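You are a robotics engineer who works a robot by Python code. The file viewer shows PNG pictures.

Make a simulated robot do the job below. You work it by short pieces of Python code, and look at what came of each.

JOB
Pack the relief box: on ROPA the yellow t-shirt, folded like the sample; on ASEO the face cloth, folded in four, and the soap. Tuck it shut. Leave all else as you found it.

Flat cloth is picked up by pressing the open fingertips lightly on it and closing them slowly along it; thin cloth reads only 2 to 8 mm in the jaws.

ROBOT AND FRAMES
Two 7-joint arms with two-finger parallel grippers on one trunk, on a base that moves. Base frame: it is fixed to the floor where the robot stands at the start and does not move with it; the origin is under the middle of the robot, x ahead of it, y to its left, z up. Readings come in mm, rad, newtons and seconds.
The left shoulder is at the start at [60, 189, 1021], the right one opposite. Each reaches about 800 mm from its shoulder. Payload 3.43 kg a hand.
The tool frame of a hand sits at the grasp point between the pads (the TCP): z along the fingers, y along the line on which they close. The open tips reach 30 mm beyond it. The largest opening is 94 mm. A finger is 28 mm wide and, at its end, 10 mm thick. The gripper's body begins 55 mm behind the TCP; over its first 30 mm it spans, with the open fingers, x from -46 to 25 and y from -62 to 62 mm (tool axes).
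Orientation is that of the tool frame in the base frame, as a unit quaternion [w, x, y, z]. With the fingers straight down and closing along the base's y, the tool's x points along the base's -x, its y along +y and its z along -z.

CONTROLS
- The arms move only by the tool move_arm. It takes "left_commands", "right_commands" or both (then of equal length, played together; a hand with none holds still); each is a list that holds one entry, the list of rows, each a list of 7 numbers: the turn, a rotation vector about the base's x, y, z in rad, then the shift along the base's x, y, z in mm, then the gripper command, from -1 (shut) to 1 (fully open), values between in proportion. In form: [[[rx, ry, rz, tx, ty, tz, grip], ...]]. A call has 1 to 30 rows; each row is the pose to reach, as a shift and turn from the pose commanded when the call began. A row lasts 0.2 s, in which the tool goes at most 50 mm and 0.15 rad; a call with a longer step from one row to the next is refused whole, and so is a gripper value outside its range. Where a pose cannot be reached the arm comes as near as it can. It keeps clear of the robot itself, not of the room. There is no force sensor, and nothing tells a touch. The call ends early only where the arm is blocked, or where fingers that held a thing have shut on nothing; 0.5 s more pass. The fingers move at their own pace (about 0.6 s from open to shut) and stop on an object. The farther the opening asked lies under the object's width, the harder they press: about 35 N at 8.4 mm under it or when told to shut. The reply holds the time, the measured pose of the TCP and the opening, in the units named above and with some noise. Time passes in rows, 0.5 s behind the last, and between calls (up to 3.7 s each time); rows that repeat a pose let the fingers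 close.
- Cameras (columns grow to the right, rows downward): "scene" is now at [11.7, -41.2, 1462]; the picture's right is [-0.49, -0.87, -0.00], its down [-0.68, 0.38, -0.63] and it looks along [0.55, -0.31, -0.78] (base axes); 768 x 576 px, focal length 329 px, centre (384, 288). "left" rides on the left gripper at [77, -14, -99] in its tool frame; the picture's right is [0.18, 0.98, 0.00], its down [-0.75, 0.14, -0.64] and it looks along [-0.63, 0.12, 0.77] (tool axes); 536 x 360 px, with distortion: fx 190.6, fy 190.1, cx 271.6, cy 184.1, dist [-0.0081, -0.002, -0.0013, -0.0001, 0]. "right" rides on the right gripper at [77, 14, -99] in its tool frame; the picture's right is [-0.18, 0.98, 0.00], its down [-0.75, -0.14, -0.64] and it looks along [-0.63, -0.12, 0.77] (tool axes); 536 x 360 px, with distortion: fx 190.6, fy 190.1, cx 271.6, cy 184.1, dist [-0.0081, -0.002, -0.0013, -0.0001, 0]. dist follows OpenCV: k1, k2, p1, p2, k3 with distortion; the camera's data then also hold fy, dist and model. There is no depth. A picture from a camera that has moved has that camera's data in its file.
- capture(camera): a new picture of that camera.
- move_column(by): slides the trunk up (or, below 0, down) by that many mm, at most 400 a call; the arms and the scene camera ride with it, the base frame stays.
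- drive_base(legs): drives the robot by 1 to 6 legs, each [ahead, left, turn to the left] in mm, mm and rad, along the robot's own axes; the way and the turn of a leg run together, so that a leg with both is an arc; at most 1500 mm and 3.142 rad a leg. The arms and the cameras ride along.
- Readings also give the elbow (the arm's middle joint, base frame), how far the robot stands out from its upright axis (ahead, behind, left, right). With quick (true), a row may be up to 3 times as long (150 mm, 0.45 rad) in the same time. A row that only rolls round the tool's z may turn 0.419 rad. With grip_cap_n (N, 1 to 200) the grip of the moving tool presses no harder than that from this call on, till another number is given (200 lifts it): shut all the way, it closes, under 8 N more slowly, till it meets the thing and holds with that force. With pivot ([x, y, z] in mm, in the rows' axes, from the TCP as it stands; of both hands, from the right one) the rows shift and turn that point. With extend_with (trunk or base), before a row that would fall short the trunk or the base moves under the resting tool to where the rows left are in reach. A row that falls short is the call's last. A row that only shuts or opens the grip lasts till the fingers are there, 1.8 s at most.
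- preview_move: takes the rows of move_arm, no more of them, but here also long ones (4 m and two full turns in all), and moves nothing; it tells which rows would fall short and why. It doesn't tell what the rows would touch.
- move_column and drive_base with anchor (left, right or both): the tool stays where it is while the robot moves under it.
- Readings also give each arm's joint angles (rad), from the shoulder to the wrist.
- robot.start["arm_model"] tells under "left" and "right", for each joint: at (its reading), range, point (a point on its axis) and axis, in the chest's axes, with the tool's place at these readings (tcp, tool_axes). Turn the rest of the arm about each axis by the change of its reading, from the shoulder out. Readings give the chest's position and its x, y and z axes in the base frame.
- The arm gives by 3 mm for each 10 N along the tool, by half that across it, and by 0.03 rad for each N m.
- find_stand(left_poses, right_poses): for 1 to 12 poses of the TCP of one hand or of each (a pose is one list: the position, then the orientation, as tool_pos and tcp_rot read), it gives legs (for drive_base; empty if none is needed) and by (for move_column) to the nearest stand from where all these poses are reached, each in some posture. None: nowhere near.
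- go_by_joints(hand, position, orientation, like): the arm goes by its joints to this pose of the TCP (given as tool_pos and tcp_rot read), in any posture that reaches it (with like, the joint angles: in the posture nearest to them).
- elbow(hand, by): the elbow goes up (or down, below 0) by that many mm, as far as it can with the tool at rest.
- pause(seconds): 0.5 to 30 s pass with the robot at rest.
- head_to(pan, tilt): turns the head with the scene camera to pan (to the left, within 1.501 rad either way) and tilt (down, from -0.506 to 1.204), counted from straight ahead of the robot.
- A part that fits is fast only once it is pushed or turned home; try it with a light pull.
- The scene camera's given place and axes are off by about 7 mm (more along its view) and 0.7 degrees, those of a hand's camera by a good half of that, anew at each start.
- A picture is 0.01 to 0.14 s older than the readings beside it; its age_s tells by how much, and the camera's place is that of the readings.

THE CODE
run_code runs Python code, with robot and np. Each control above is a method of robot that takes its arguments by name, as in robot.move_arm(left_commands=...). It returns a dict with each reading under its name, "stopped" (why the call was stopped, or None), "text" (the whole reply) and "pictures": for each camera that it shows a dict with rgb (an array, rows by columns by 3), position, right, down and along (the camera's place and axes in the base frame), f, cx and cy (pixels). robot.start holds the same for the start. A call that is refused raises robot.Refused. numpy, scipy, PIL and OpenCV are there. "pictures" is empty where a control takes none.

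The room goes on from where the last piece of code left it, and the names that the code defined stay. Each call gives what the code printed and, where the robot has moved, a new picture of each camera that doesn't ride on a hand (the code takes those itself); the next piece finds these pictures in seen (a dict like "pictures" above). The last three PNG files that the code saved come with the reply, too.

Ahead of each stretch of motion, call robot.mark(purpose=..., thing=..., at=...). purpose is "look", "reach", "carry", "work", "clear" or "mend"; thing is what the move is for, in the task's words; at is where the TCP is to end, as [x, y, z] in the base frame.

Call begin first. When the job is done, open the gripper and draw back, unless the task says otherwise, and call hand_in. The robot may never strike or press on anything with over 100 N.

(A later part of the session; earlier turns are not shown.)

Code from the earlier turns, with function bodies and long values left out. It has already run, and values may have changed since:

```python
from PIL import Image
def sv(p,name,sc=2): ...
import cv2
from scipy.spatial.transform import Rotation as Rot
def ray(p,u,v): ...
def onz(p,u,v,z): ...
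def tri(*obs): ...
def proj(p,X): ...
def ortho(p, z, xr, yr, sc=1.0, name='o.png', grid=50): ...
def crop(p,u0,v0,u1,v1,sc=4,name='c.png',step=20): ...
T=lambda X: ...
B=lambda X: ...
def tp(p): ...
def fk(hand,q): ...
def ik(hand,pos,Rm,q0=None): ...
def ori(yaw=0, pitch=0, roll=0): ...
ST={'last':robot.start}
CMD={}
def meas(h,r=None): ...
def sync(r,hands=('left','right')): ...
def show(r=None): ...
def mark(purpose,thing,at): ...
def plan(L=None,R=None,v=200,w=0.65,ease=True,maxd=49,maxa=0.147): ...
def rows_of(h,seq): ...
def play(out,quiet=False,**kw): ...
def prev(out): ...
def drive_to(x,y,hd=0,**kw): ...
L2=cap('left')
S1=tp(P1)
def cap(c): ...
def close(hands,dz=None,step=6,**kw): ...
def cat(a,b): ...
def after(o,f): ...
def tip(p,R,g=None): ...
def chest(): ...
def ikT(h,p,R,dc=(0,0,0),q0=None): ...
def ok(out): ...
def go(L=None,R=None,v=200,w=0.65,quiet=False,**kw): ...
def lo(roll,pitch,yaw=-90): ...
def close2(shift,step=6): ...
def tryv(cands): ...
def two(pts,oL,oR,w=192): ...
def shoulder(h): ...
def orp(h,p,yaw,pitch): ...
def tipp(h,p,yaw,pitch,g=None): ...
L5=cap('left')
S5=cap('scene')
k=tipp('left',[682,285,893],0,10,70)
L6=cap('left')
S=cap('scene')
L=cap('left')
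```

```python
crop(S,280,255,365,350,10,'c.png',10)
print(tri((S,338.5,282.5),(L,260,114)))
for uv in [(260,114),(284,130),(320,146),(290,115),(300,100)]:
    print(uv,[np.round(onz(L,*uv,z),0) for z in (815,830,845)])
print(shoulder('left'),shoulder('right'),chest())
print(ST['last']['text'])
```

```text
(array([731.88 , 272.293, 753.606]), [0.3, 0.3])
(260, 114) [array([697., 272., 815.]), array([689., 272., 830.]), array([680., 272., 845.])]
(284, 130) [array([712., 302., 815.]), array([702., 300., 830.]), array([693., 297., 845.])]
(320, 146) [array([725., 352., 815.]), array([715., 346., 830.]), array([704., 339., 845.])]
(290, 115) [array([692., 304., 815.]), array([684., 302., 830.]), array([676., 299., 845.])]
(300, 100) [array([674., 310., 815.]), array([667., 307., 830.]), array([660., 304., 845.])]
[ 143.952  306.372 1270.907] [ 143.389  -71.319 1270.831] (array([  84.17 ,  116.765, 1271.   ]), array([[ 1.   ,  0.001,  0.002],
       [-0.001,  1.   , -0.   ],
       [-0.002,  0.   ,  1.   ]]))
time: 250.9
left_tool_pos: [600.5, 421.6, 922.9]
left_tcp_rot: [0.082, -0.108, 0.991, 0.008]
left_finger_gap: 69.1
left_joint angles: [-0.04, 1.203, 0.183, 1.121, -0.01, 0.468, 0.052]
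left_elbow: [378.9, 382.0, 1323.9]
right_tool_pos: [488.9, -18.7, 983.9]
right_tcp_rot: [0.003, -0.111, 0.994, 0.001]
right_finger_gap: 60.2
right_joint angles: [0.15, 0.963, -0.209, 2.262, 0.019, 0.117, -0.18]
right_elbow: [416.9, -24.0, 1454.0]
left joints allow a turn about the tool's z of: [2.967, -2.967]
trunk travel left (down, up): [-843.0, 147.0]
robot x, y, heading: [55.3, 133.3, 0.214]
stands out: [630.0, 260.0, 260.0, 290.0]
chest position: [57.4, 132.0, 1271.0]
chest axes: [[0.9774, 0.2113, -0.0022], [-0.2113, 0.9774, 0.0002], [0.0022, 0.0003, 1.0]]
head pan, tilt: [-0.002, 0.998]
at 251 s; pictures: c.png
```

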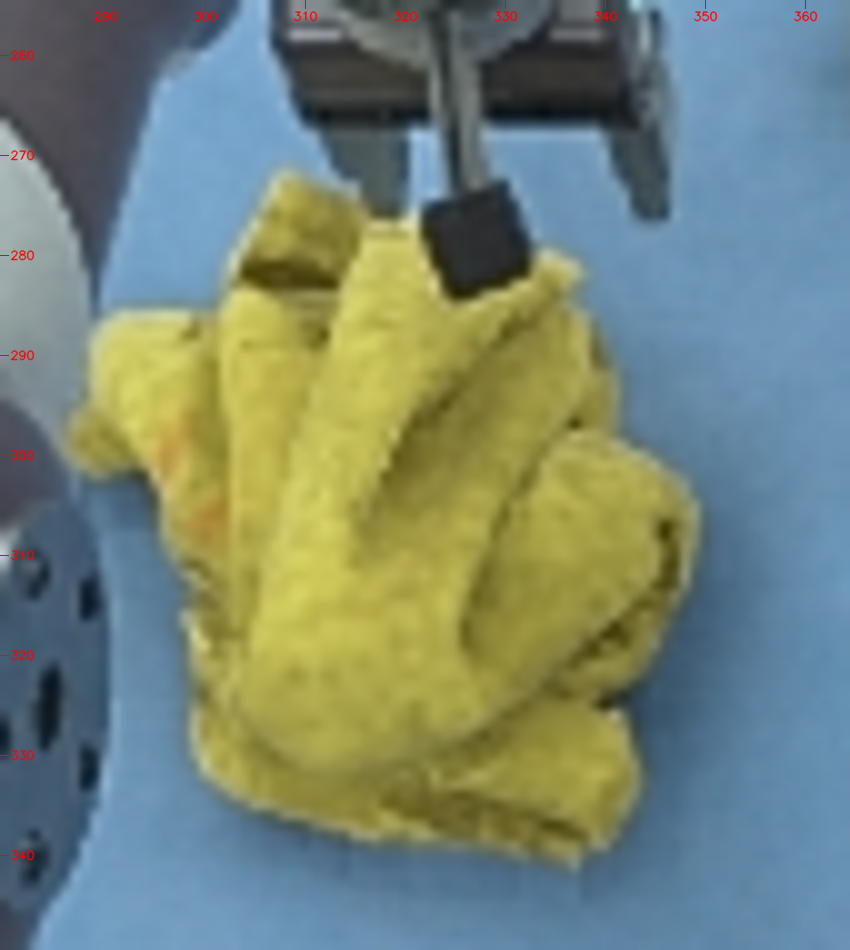

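```python
R0=ori(0,10)
o=plan([tip((688,291,835),R0,60),tip((688,291,809),R0,58)],None,[140,70])
o=after(o,lambda:close2({'left':(0,-4,0)}))
ok(o)
mark('reach','yellow t-shirt',(683,287,839))
play(o)
L=cap('left');crop(L,100,0,460,300,3,'l.png',20)
for pit,p in [(60,(600,230,1400)),(75,(620,230,1450)),(45,(560,230,1380))]:
    try:
        o=plan([((660,280,950),ori(0,12),0),((610,250,1200),ori(0,pit*0.6),0),(p,ori(0,pit),0)],None,200);prev(o)
    except Exception as e: print(e)
```

```text
t 255.9 stopped None chest [  83.52  116.6  1271.1 ] hd -0.0004009778378945006
  left [683.5 286.8 841. ] err [ 0.7 -0.2  2.5] rot err 0.002 gap 8.4 q [-0.037, 1.496, 0.134, 0.867, -0.017, 0.469, 0.052]
  right [ 473.6 -122.4  984. ] err [-0.4 -0.3  0.2] rot err 0.004 gap 60.2 q [0.15, 0.965, -0.211, 2.262, 0.019, 0.119, -0.18]
15 rows: every row is in reach
16 rows: every row is in reach
14 rows: every row is in reach
at 256 s; pictures: scene, l.png
```

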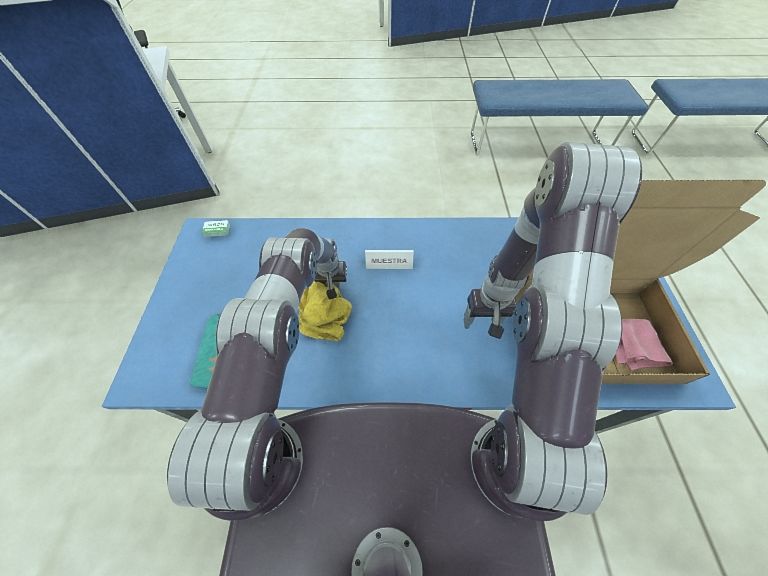

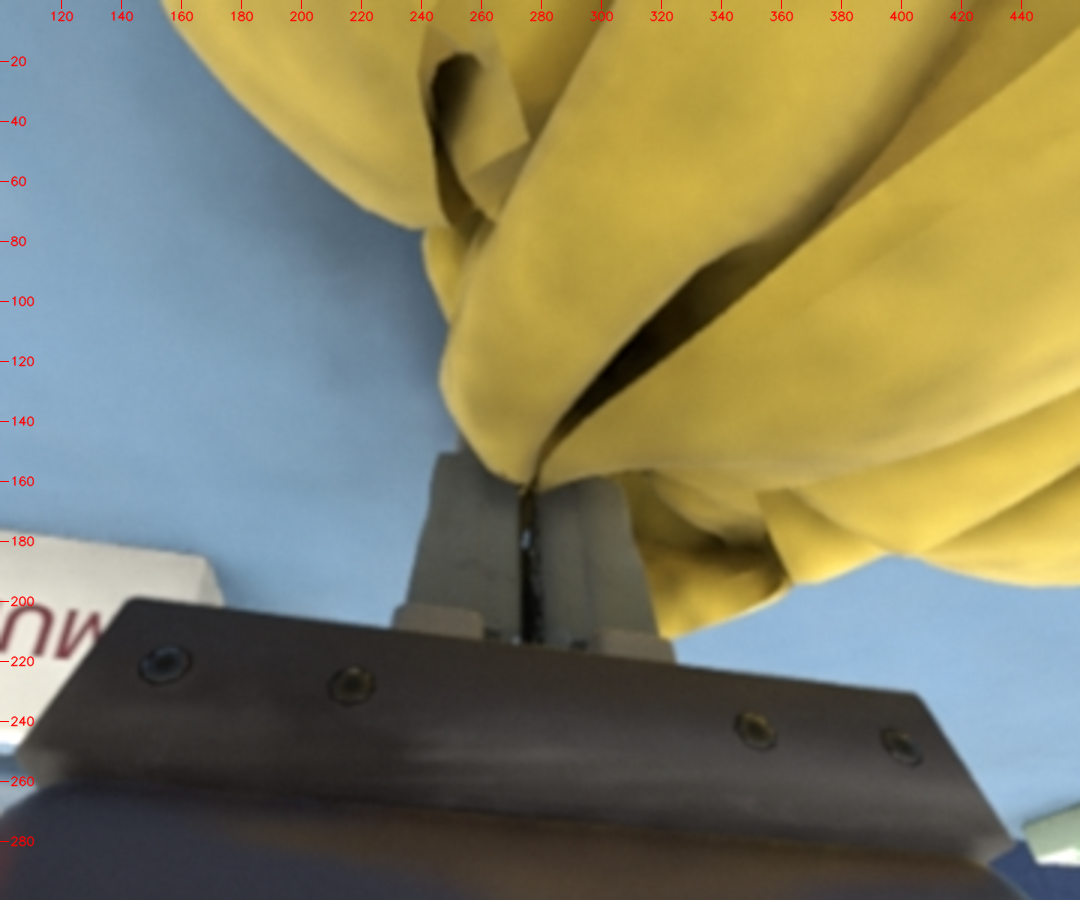

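```python
P=(590,170,1440)
o=plan([((655,280,960),ori(0,12),0),((610,240,1200),ori(0,35),0),(P,ori(0,60),0)],None,220)
ok(o)
mark('carry','yellow t-shirt',P)
play(o)
S=cap('scene');Rr=cap('right');L=cap('left')
sv(S,'s.png');sv(Rr,'r.png');sv(L,'l.png')
```

```text
t 260.3 stopped None chest [  83.108  116.587 1272.4  ] hd -0.0004009778378945006
  left [ 589.5  170.6 1440.7] err [-0.5  0.6  0.7] rot err 0.008 gap 8.4 q [-0.463, -0.164, 0.302, 1.696, -0.932, 0.501, 1.115]
  right [ 474.  -122.5  983.8] err [ 0.  -0.3 -0. ] rot err 0.004 gap 60.2 q [0.15, 0.97, -0.209, 2.255, 0.019, 0.119, -0.18]
at 261 s; pictures: scene, s.png, r.png, l.png
```

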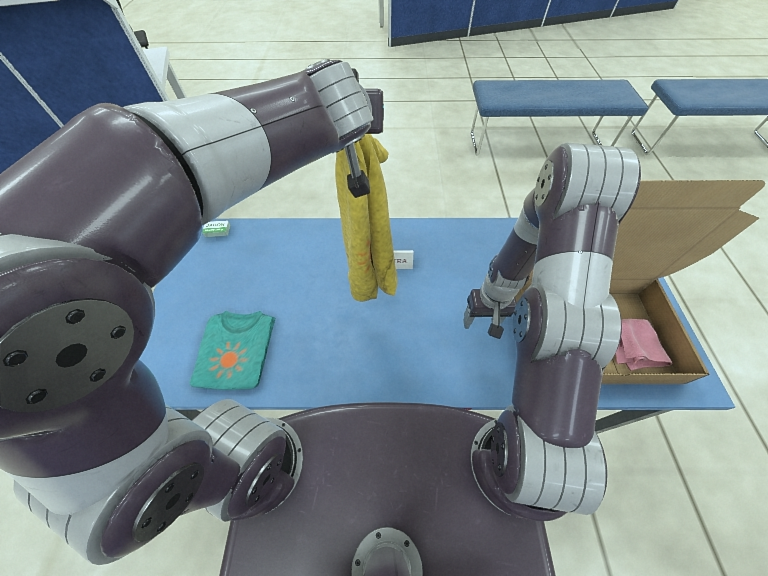

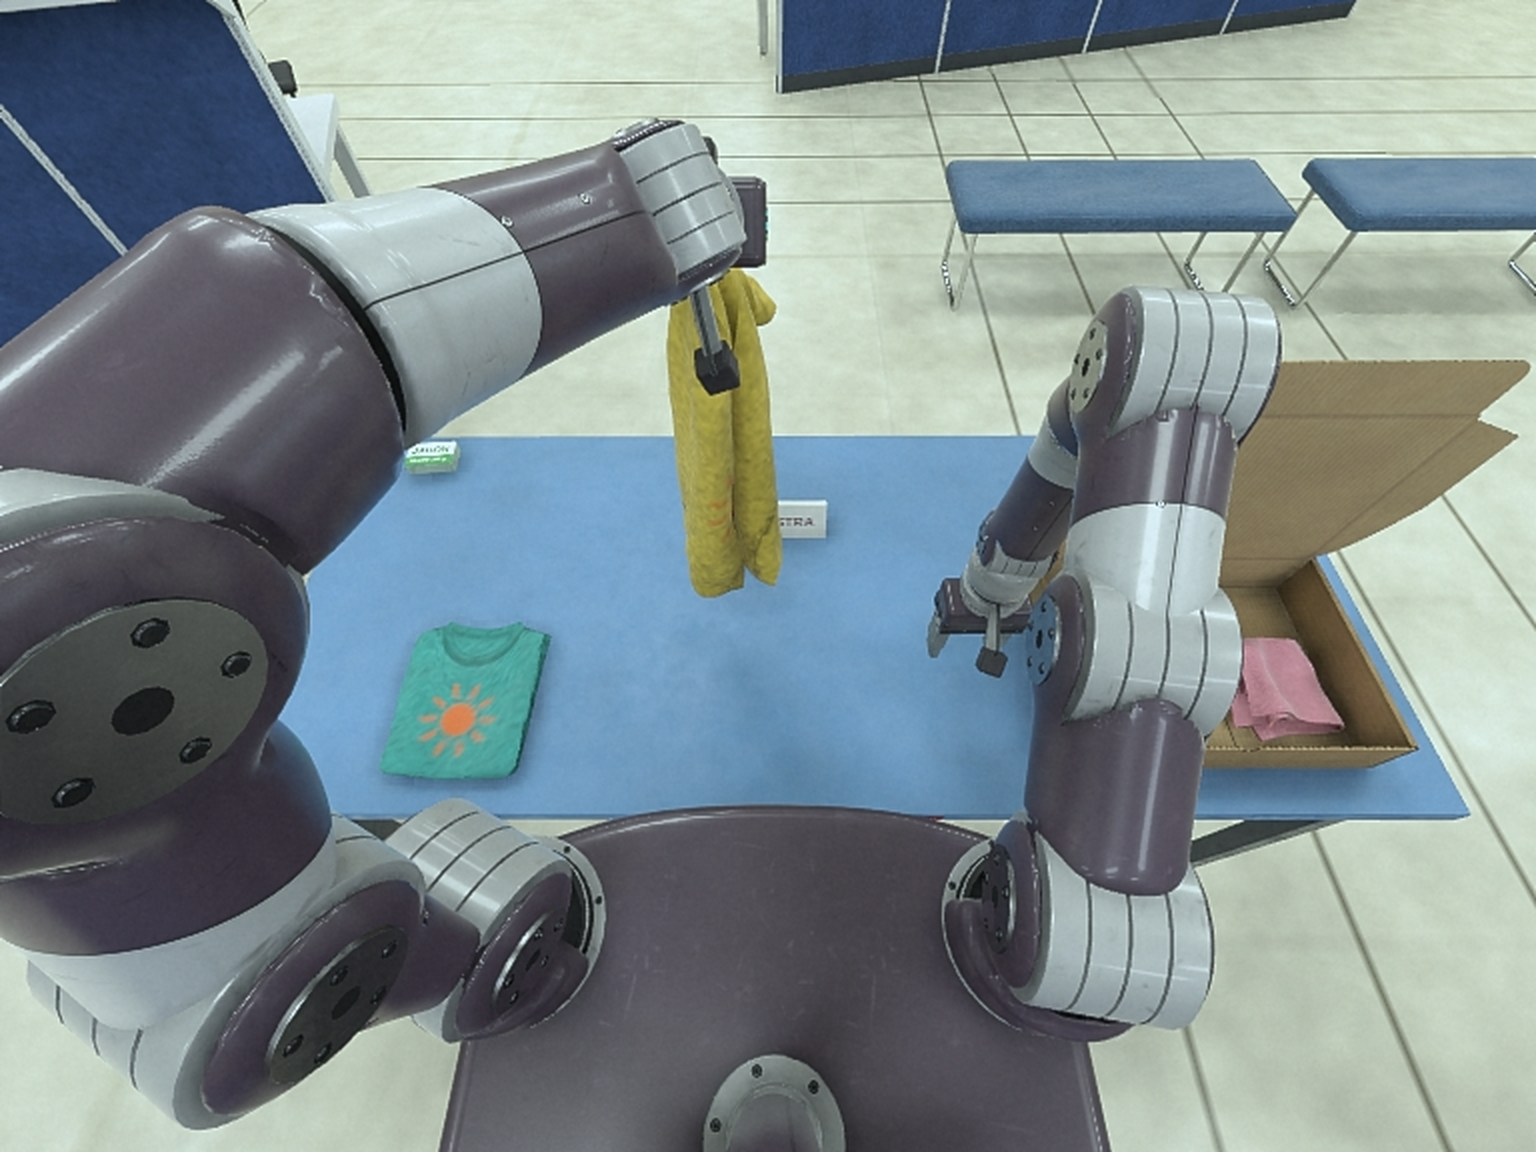

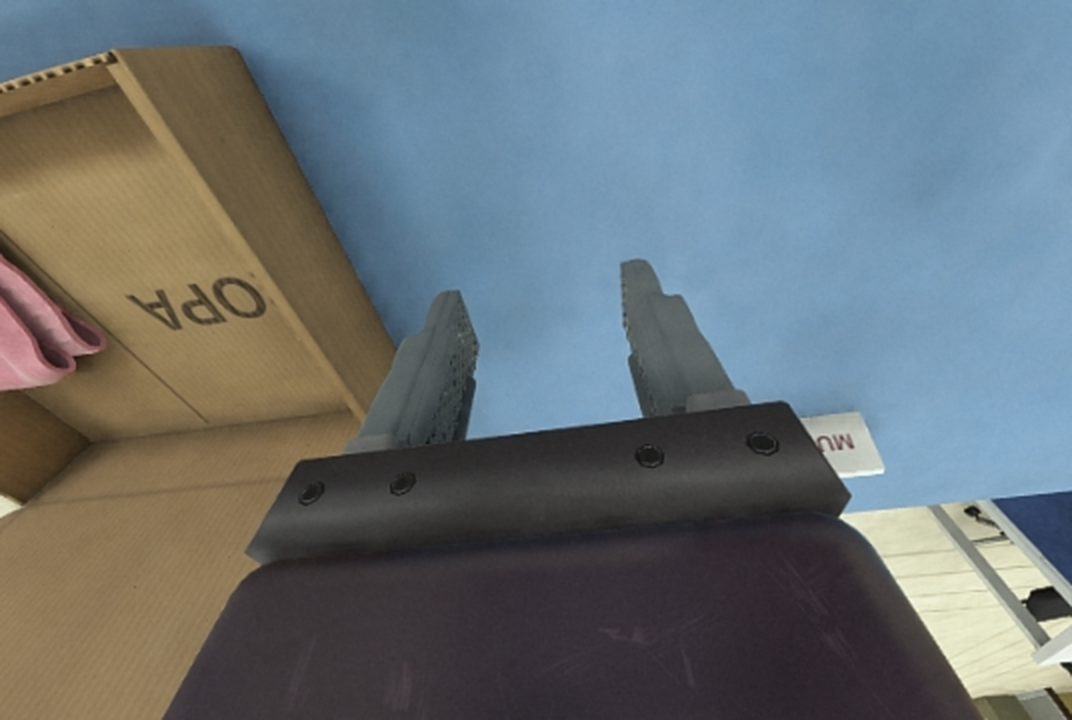

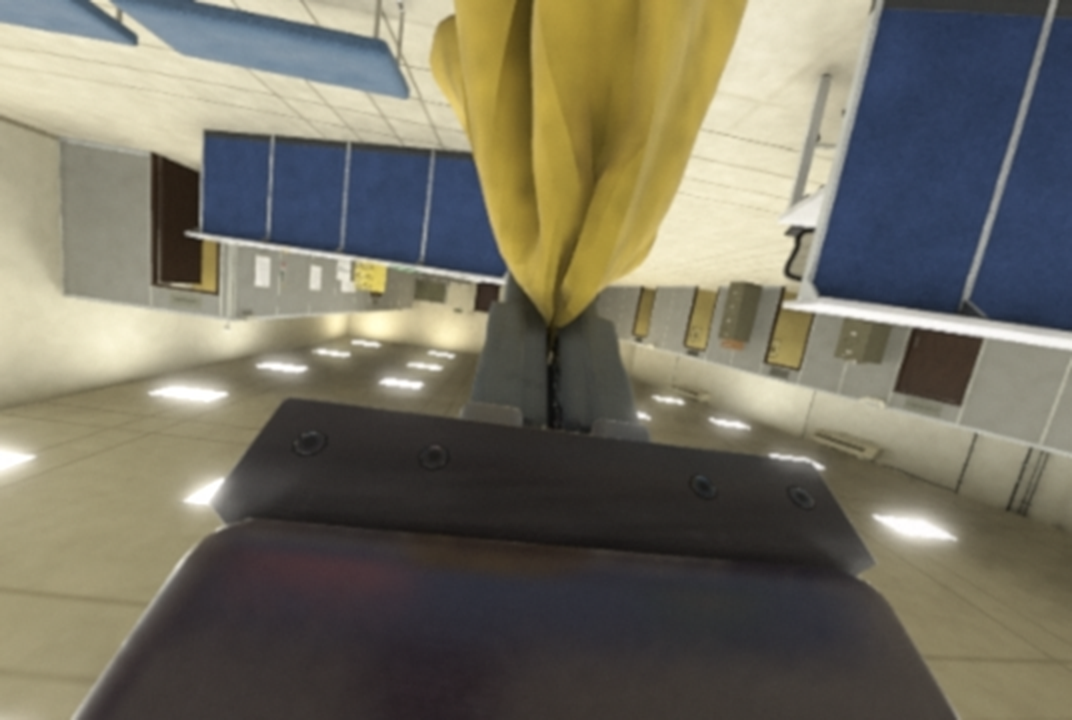

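```python
def avg(c,n=4):
    ps=[cap(c) for _ in range(n)];p=dict(ps[0]);p['rgb']=np.mean([q['rgb'] for q in ps],0).astype(np.uint8);return p
S=avg('scene')
crop(S,315,120,415,310,6,'c.png',10)
def onx(p,u,v,x):
    a=onz(p,u,v,800);b=onz(p,u,v,1000);return a+(b-a)*(x-a[0])/(b[0]-a[0])
for uv in [(355,298),(386,292),(380,160),(360,255)]:
    print(uv,[np.round(onx(S,*uv,x)) for x in (570,610,650)])
```

```text
(355, 298) [array([570., 196., 919.]), array([610., 203., 852.]), array([650., 209., 786.])]
(386, 292) [array([570., 110., 950.]), array([610., 109., 886.]), array([650., 108., 822.])]
(380, 160) [array([ 570.,  121., 1362.]), array([ 610.,  122., 1333.]), array([ 650.,  122., 1304.])]
(360, 255) [array([ 570.,  170., 1111.]), array([ 610.,  175., 1060.]), array([ 650.,  179., 1010.])]
at 264 s; pictures: c.png
```

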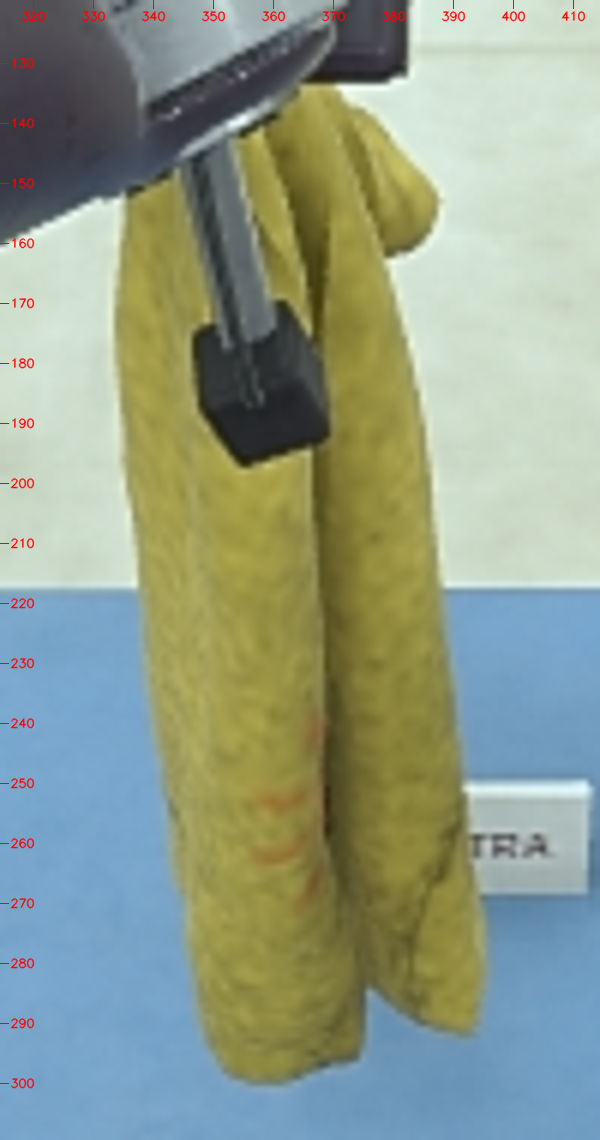

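```python
def oaz(az,pitch,yaw=0): return Rot.from_euler('z',az,degrees=True).as_matrix()@ori(yaw,pitch)
cands=[]
for P,az,pit in [((490,-100,1160),55,70),((490,-100,1160),45,65),((520,-100,1160),50,60)]:
    cands.append((None,[((490,-115,1060),oaz(az*0.3,pit*0.5),65),(P,oaz(az,pit),70)],200))
o=tryv(cands)
mark('reach','yellow t-shirt',o['right'][-1][0])
play(o)
S=avg('scene');Rr=avg('right');sv(Rr,'r.png');crop(S,315,120,415,310,6,'c.png',10)
```

```text
0 preview (13 rows): right hand would fall short: row 11, 12, 13 (row 11: joint 6 at its end (1 is at the shoulder); short by 15.0 mm and 0.14 rad; another posture of the arm reaches the last pose; with extend_with the robot looks for a place from which the rows
1 preview (11 rows): right hand would fall short: row 10, 11 (row 10: joint 2, 6 at its end (1 is at the shoulder); short by 11.0 mm and 0.087 rad; another posture of the arm reaches the last pose; with extend_with the robot looks for a place from which the rows
2 preview (11 rows): right hand would fall short: row 10, 11 (row 10: joint 6 at its end (1 is at the shoulder); short by 5.0 mm and 0.035 rad; another posture of the arm reaches the last pose; with extend_with the robot looks for a place from which the rows are
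Traceback (most recent call last):
  File "code100", line 6, in <module>
    mark('reach','yellow t-shirt',o['right'][-1][0])
                                  ~^^^^^^^^^
TypeError: 'NoneType' object is not subscriptable
at 264 s; pictures: scene
```

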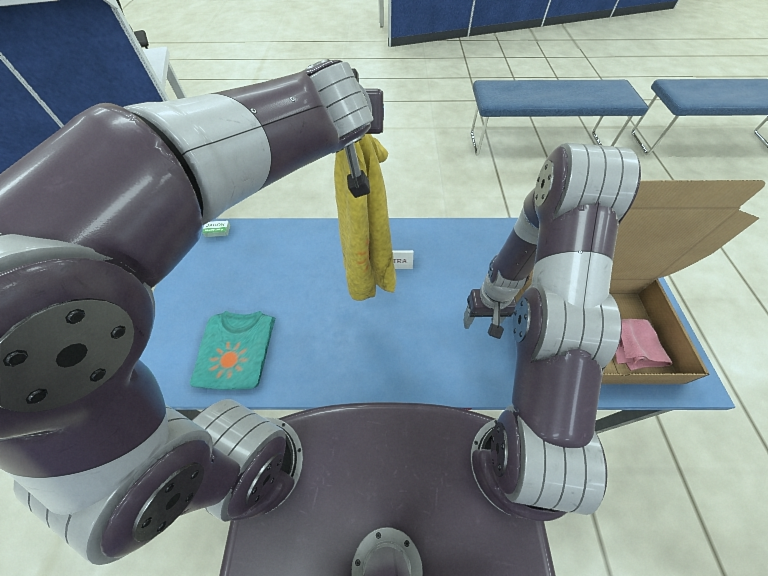

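```python
cands=[]
for P,az,pit in [((560,-110,1200),75,70),((560,-110,1200),60,65),((580,-110,1200),80,60),((540,-110,1230),60,60),((600,-100,1200),90,65),((560,-100,1200),50,55)]:
    o=plan(None,[((530,-120,1090),oaz(az*0.5,pit*0.35),65),(P,oaz(az,pit),70)],200);print(P,az,pit);prev(o)
```

```text
(560, -110, 1200) 75 70
14 rows: right hand would fall short: row 11, 12, 13, 14 (row 11: joint 6 at its end (1 is at the shoulder); short by 15.0 mm and 0.14 rad; another posture of the arm reaches the last pose; with extend_with the robot looks for a place from which the rows are in reach)
(560, -110, 1200) 60 65
12 rows: right hand would fall short: row 10, 11, 12 (row 10: joint 6 at its end (1 is at the shoulder); short by 5.0 mm and 0.035 rad; another posture of the arm reaches the last pose; with extend_with the robot looks for a place from which the rows are in reach)
(580, -110, 1200) 80 60
14 rows: right hand would fall short: row 11, 12, 13, 14 (row 11: joint 3, 6 at its end (1 is at the shoulder); short by 10.0 mm and 0.07 rad; another posture of the arm reaches the last pose; with extend_with the robot looks for a place from which the rows are in reach)
(540, -110, 1230) 60 60
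12 rows: right hand would fall short: row 11, 12 (row 11: joint 6 at its end (1 is at the shoulder); short by 22.0 mm and 0.14 rad; another posture of the arm reaches the last pose; with extend_with the robot looks for a place from which the rows are in reach)
(600, -100, 1200) 90 65
15 rows: right hand would fall short: row 11, 12, 13, 14, 15 (row 11: joint 6 at its end (1 is at the shoulder); short by 13.0 mm and 0.105 rad; another posture of the arm reaches the last pose; with extend_with the robot looks for a place from which the rows are in reach)
(560, -100, 1200) 50 55
10 rows: every row is in reach
at 264 s; pictures: scene
```

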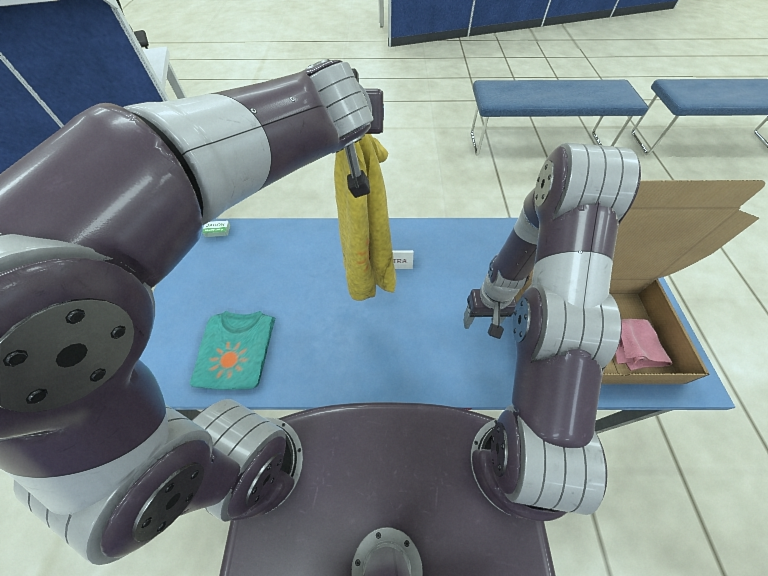

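```python
cands=[]
for P,az,pit in [((520,-100,1170),62,72),((520,-100,1170),55,68),((540,-100,1170),50,65)]:
    cands.append((None,[((495,-125,1020),orp('right',(495,-125),0,22),63),((510,-120,1090),oaz(az*0.35,pit*0.7),66),(P,oaz(az,pit),70)],200))
o=tryv(cands)
mark('reach','yellow t-shirt',o['right'][-1][0])
play(o)
S=avg('scene');Rr=avg('right');sv(Rr,'r.png');crop(S,315,120,415,310,6,'c.png',10)
```

```text
0 ok
t 267.2 stopped None chest [  83.078  115.98  1267.   ] hd -0.0004009778378945006
  left [ 589.   169.8 1440.5] err [-1.  -0.2  0.5] rot err 0.007 gap 8.4 q [-0.463, -0.072, 0.117, 1.792, -0.937, 0.499, 1.121]
  right [ 519.9 -100.9 1169.5] err [-0.1 -0.9 -0.5] rot err 0.003 gap 69.4 q [0.609, 0.813, -0.171, 2.206, -1.782, -1.306, 0.304]
at 267 s; pictures: scene, r.png, c.png
```

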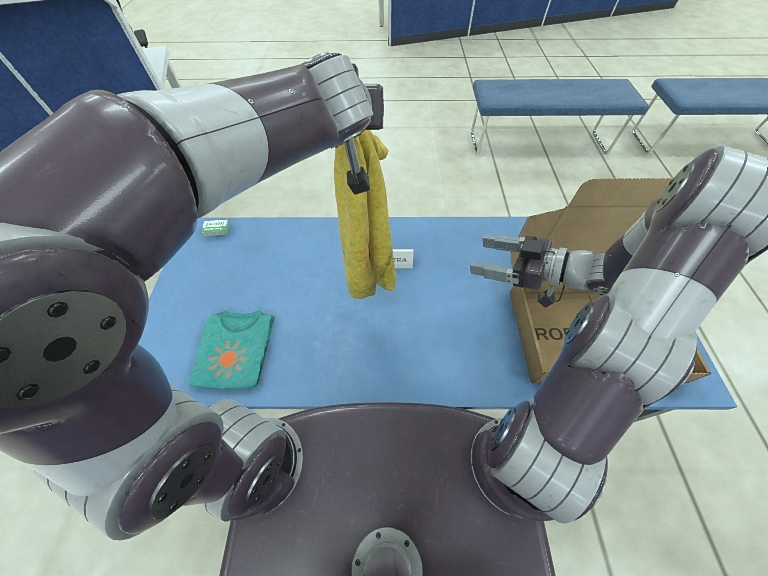

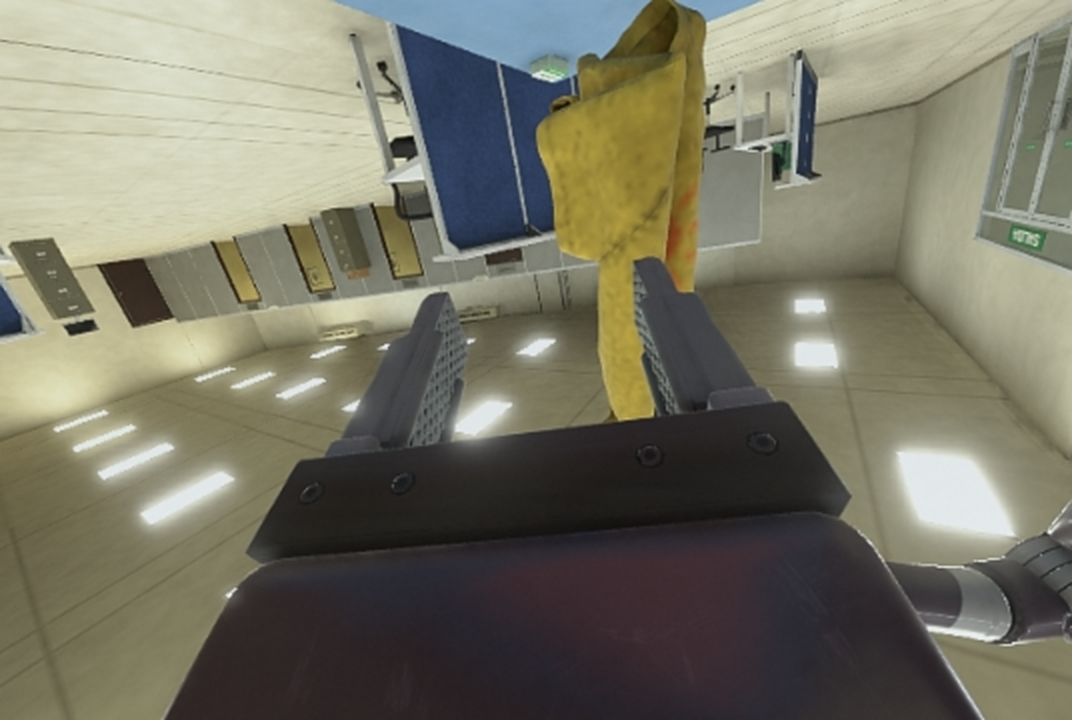

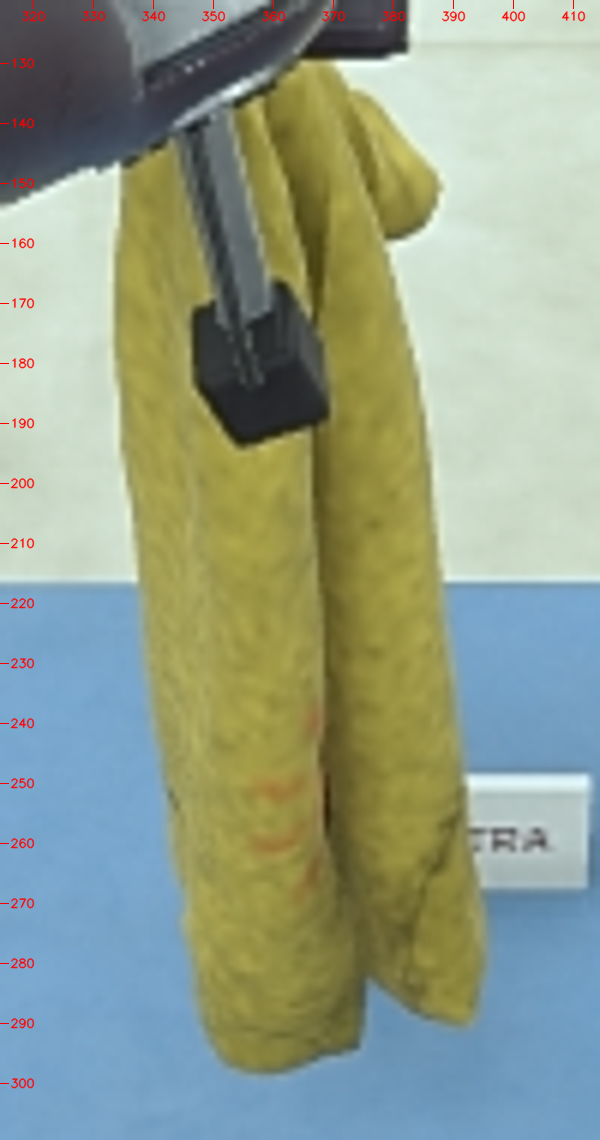

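```python
def vplane(p,c,az,wr,zr,sc=2,name='v.png',grid=50):
    # view of the vertical plane through c, seen along azimuth az; picture right = to the viewer's right
    a=np.radians(az);e=np.array([np.sin(a),-np.cos(a),0])
    ws=np.arange(wr[0],wr[1],1/sc);zs=np.arange(zr[1],zr[0],-1/sc);W,Z=np.meshgrid(ws,zs)
    P=np.array([c[0],c[1],0])+W[...,None]*e+Z[...,None]*np.array([0,0,1.])
    uv=proj(p,P).astype(np.float32);im=cv2.remap(p['rgb'],uv[...,0],uv[...,1],cv2.INTER_CUBIC)
    for z in range(int(np.ceil(zr[0]/grid))*grid,int(zr[1]),grid):
        r=int((zr[1]-z)*sc);cv2.line(im,(0,r),(10,r),(255,0,0),1);cv2.putText(im,str(z),(12,r+4),0,0.42,(255,0,0),1,cv2.LINE_AA)
    for w in range(int(np.ceil(wr[0]/grid))*grid,int(wr[1]),grid):
        k=int((w-wr[0])*sc);cv2.line(im,(k,0),(k,10),(255,0,0),1);cv2.putText(im,str(w),(k-10,22),0,0.42,(255,0,0),1,cv2.LINE_AA)
    if name: Image.fromarray(im).save(name)
    return im
vplane(Rr,(610,150),65,(-200,200),(850,1450),1.8,'v.png')
crop(Rr,255,0,375,220,6,'r.png',10)
```

```text
at 267 s; pictures: v.png, r.png
```

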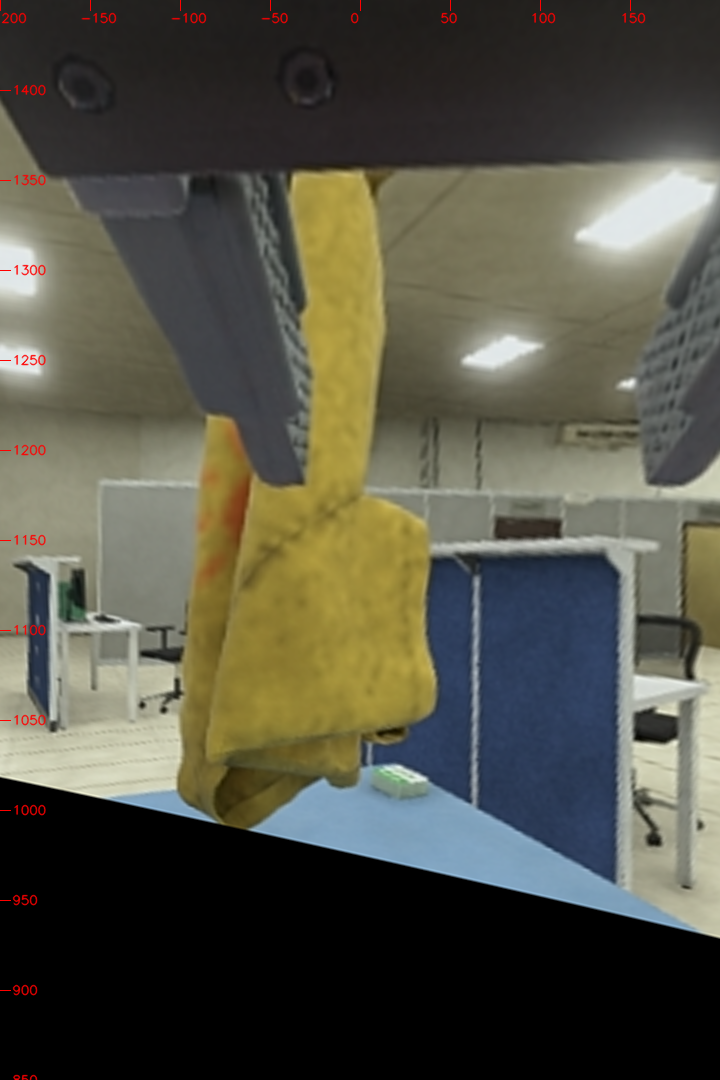

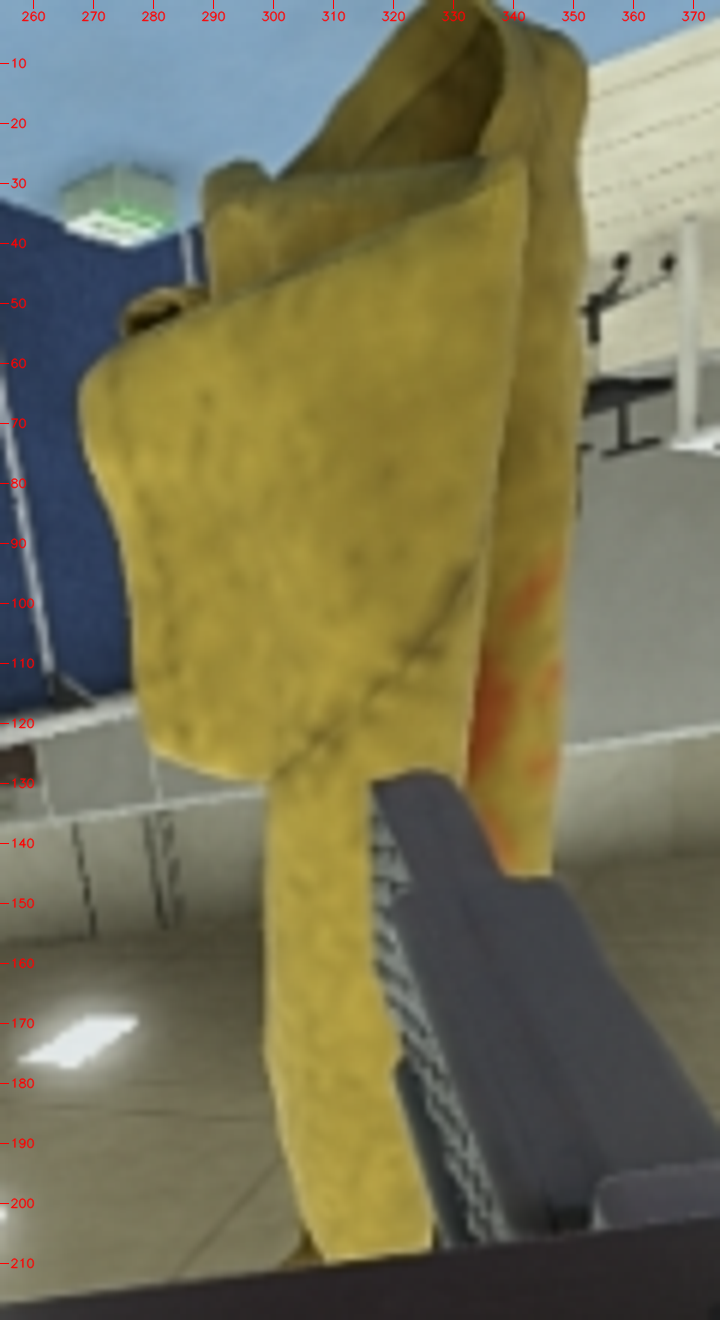

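```python
o=tryv([([((590,170,1360),None,0)],[((560,-70,1275),oaz(68,70),70)],110),([((590,170,1360),None,0)],[((545,-70,1275),oaz(62,70),70)],110)])
mark('reach','yellow t-shirt',o['right'][-1][0])
play(o)
S=avg('scene');Rr=avg('right');sv(Rr,'r.png');crop(S,315,140,415,330,6,'c.png',10)
vplane(Rr,(620,150),68,(-150,150),(1100,1450),3,'v.png')
```

```text
0 ok
t 268.8 stopped None chest [  83.155  115.861 1269.1  ] hd -0.0004009778378945006
  left [ 589.2  169.6 1360.3] err [-0.8 -0.4  0.3] rot err 0.003 gap 8.4 q [-0.464, -0.147, 0.4, 1.852, -1.468, 0.401, 1.705]
  right [ 560.4  -71.1 1275. ] err [ 0.4 -1.1 -0. ] rot err 0.007 gap 69.4 q [0.473, 0.66, -0.283, 2.063, -1.868, -1.368, 0.719]
at 269 s; pictures: scene, r.png, c.png, v.png
```

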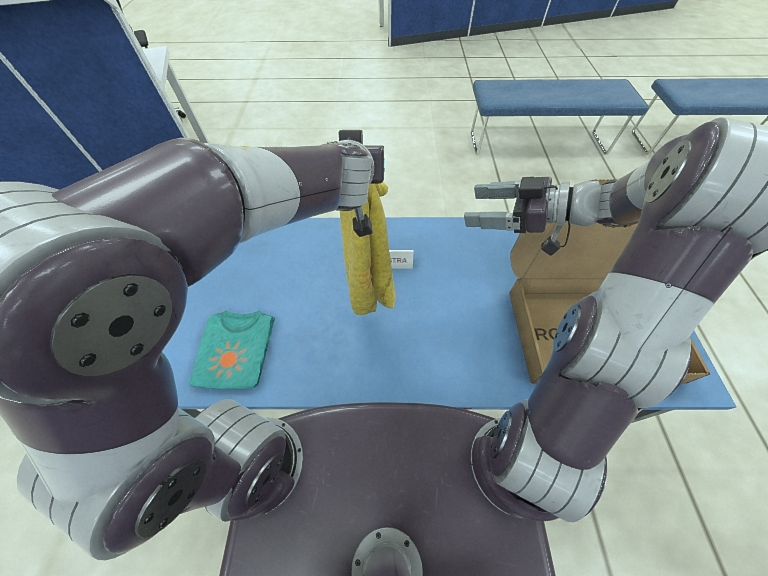

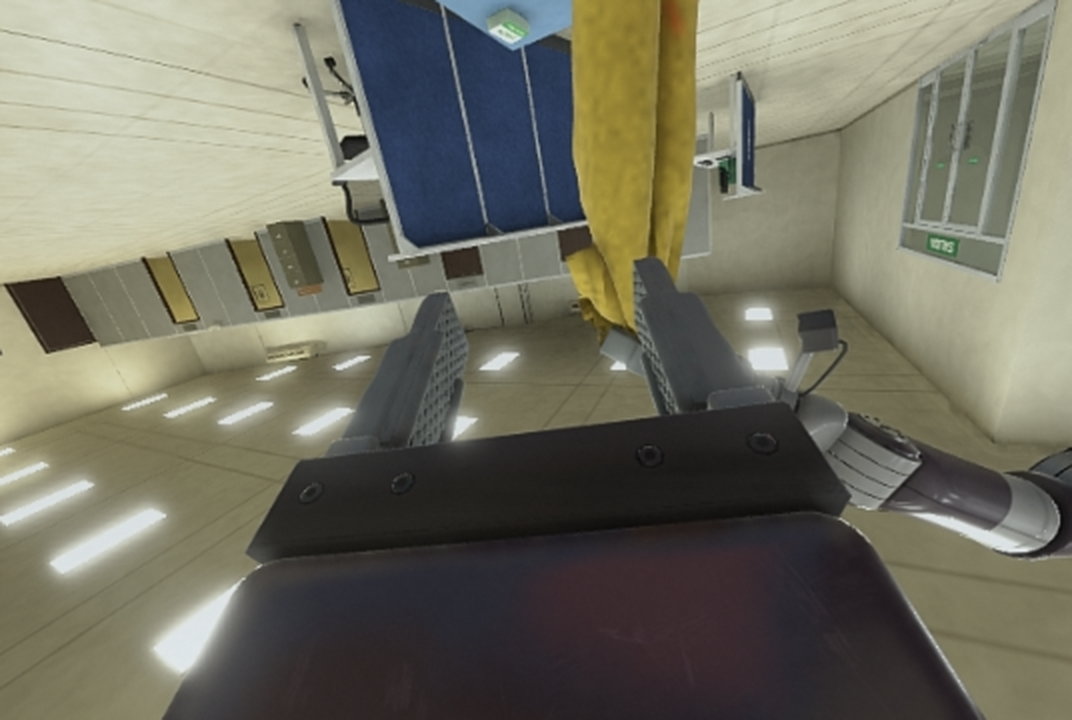

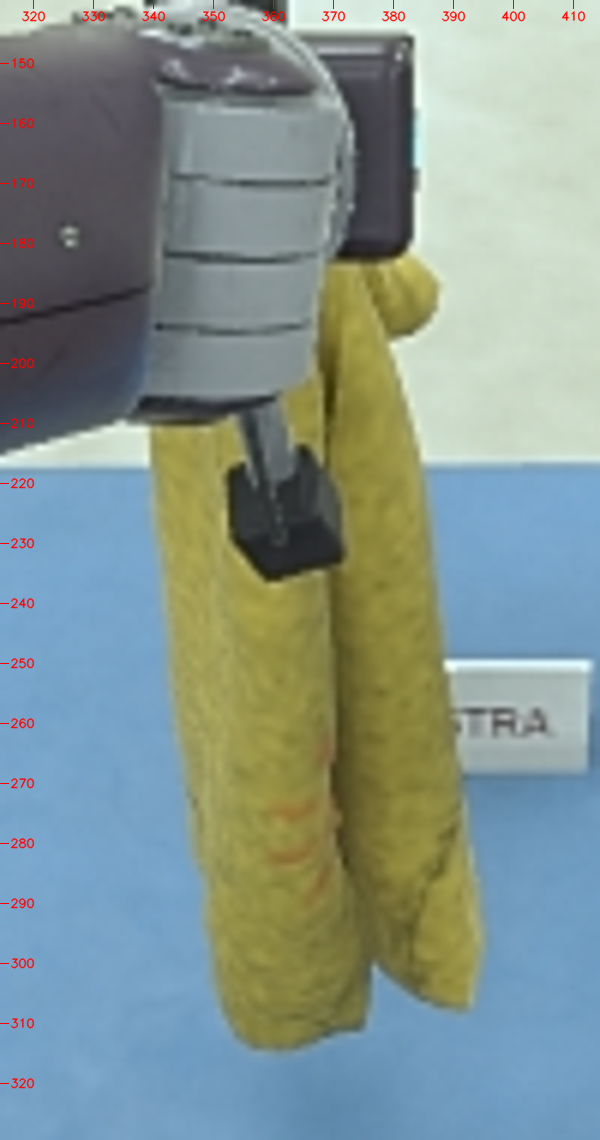

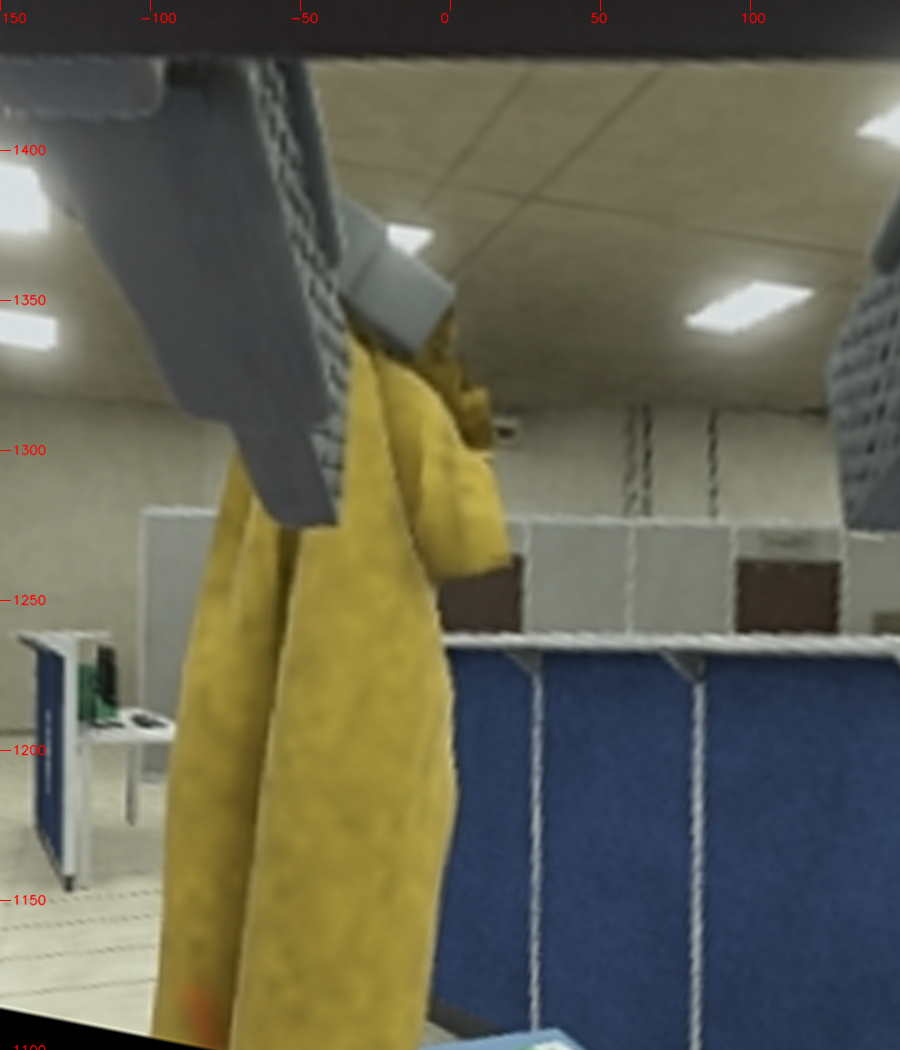

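```python
def mk(xe,ye):
    Lk=[tip((745,140,1300),ori(0,55),0),tip((735,140,1245),ori(0,50),0),tip((660,145,1195),ori(0,42),0),tip((520,160,1040),ori(0,20),0),tip((xe+30,ye,890),ori(0,3),0),tip((xe,ye,850),ori(0,0),0)]
    Rk=[((550,-90,1230),oaz(55,62),65),((545,-105,1190),oaz(42,55),62),((540,-120,1150),oaz(25,45),60),((540,-120,1090),oaz(5,30),55),((550,-110,1050),ori(0,15),50),((555,-105,1040),ori(0,12),50)]
    return (Lk,Rk,[150,110,150,180,180,120])
o=tryv([mk(345,170),mk(360,180),mk(380,190)])
```

```text
0 ok
at 269 s; pictures: scene
```

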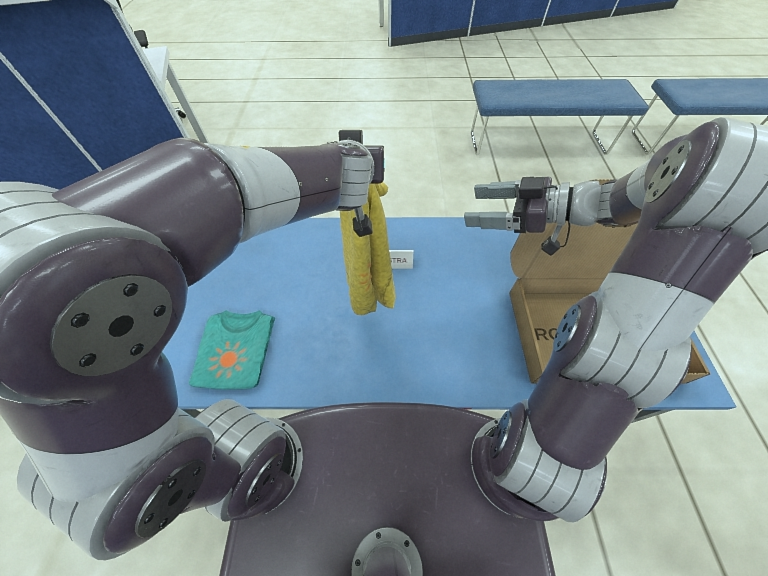

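```python
mark('carry','yellow t-shirt',(345,170,880))
play(o)
S=avg('scene');Rr=avg('right');sv(Rr,'r.png');ortho(S,815,(280,850),(-150,420),2,'o.png',50)
```

```text
t 276.0 stopped None chest [  83.295  116.035 1267.2  ] hd -0.0004009778378945006
  left [344.3 170.  879.8] err [-0.7  0.  -0.2] rot err 0.006 gap 8.4 q [-0.592, 0.377, 1.351, 1.417, -1.189, 0.003, 1.782]
  right [ 553.  -107.  1040.5] err [-2.  -2.   0.5] rot err 0.024 gap 51.4 q [0.099, 0.836, -0.215, 2.164, -2.876, -0.131, 2.78]
at 276 s; pictures: scene, r.png, o.png
```

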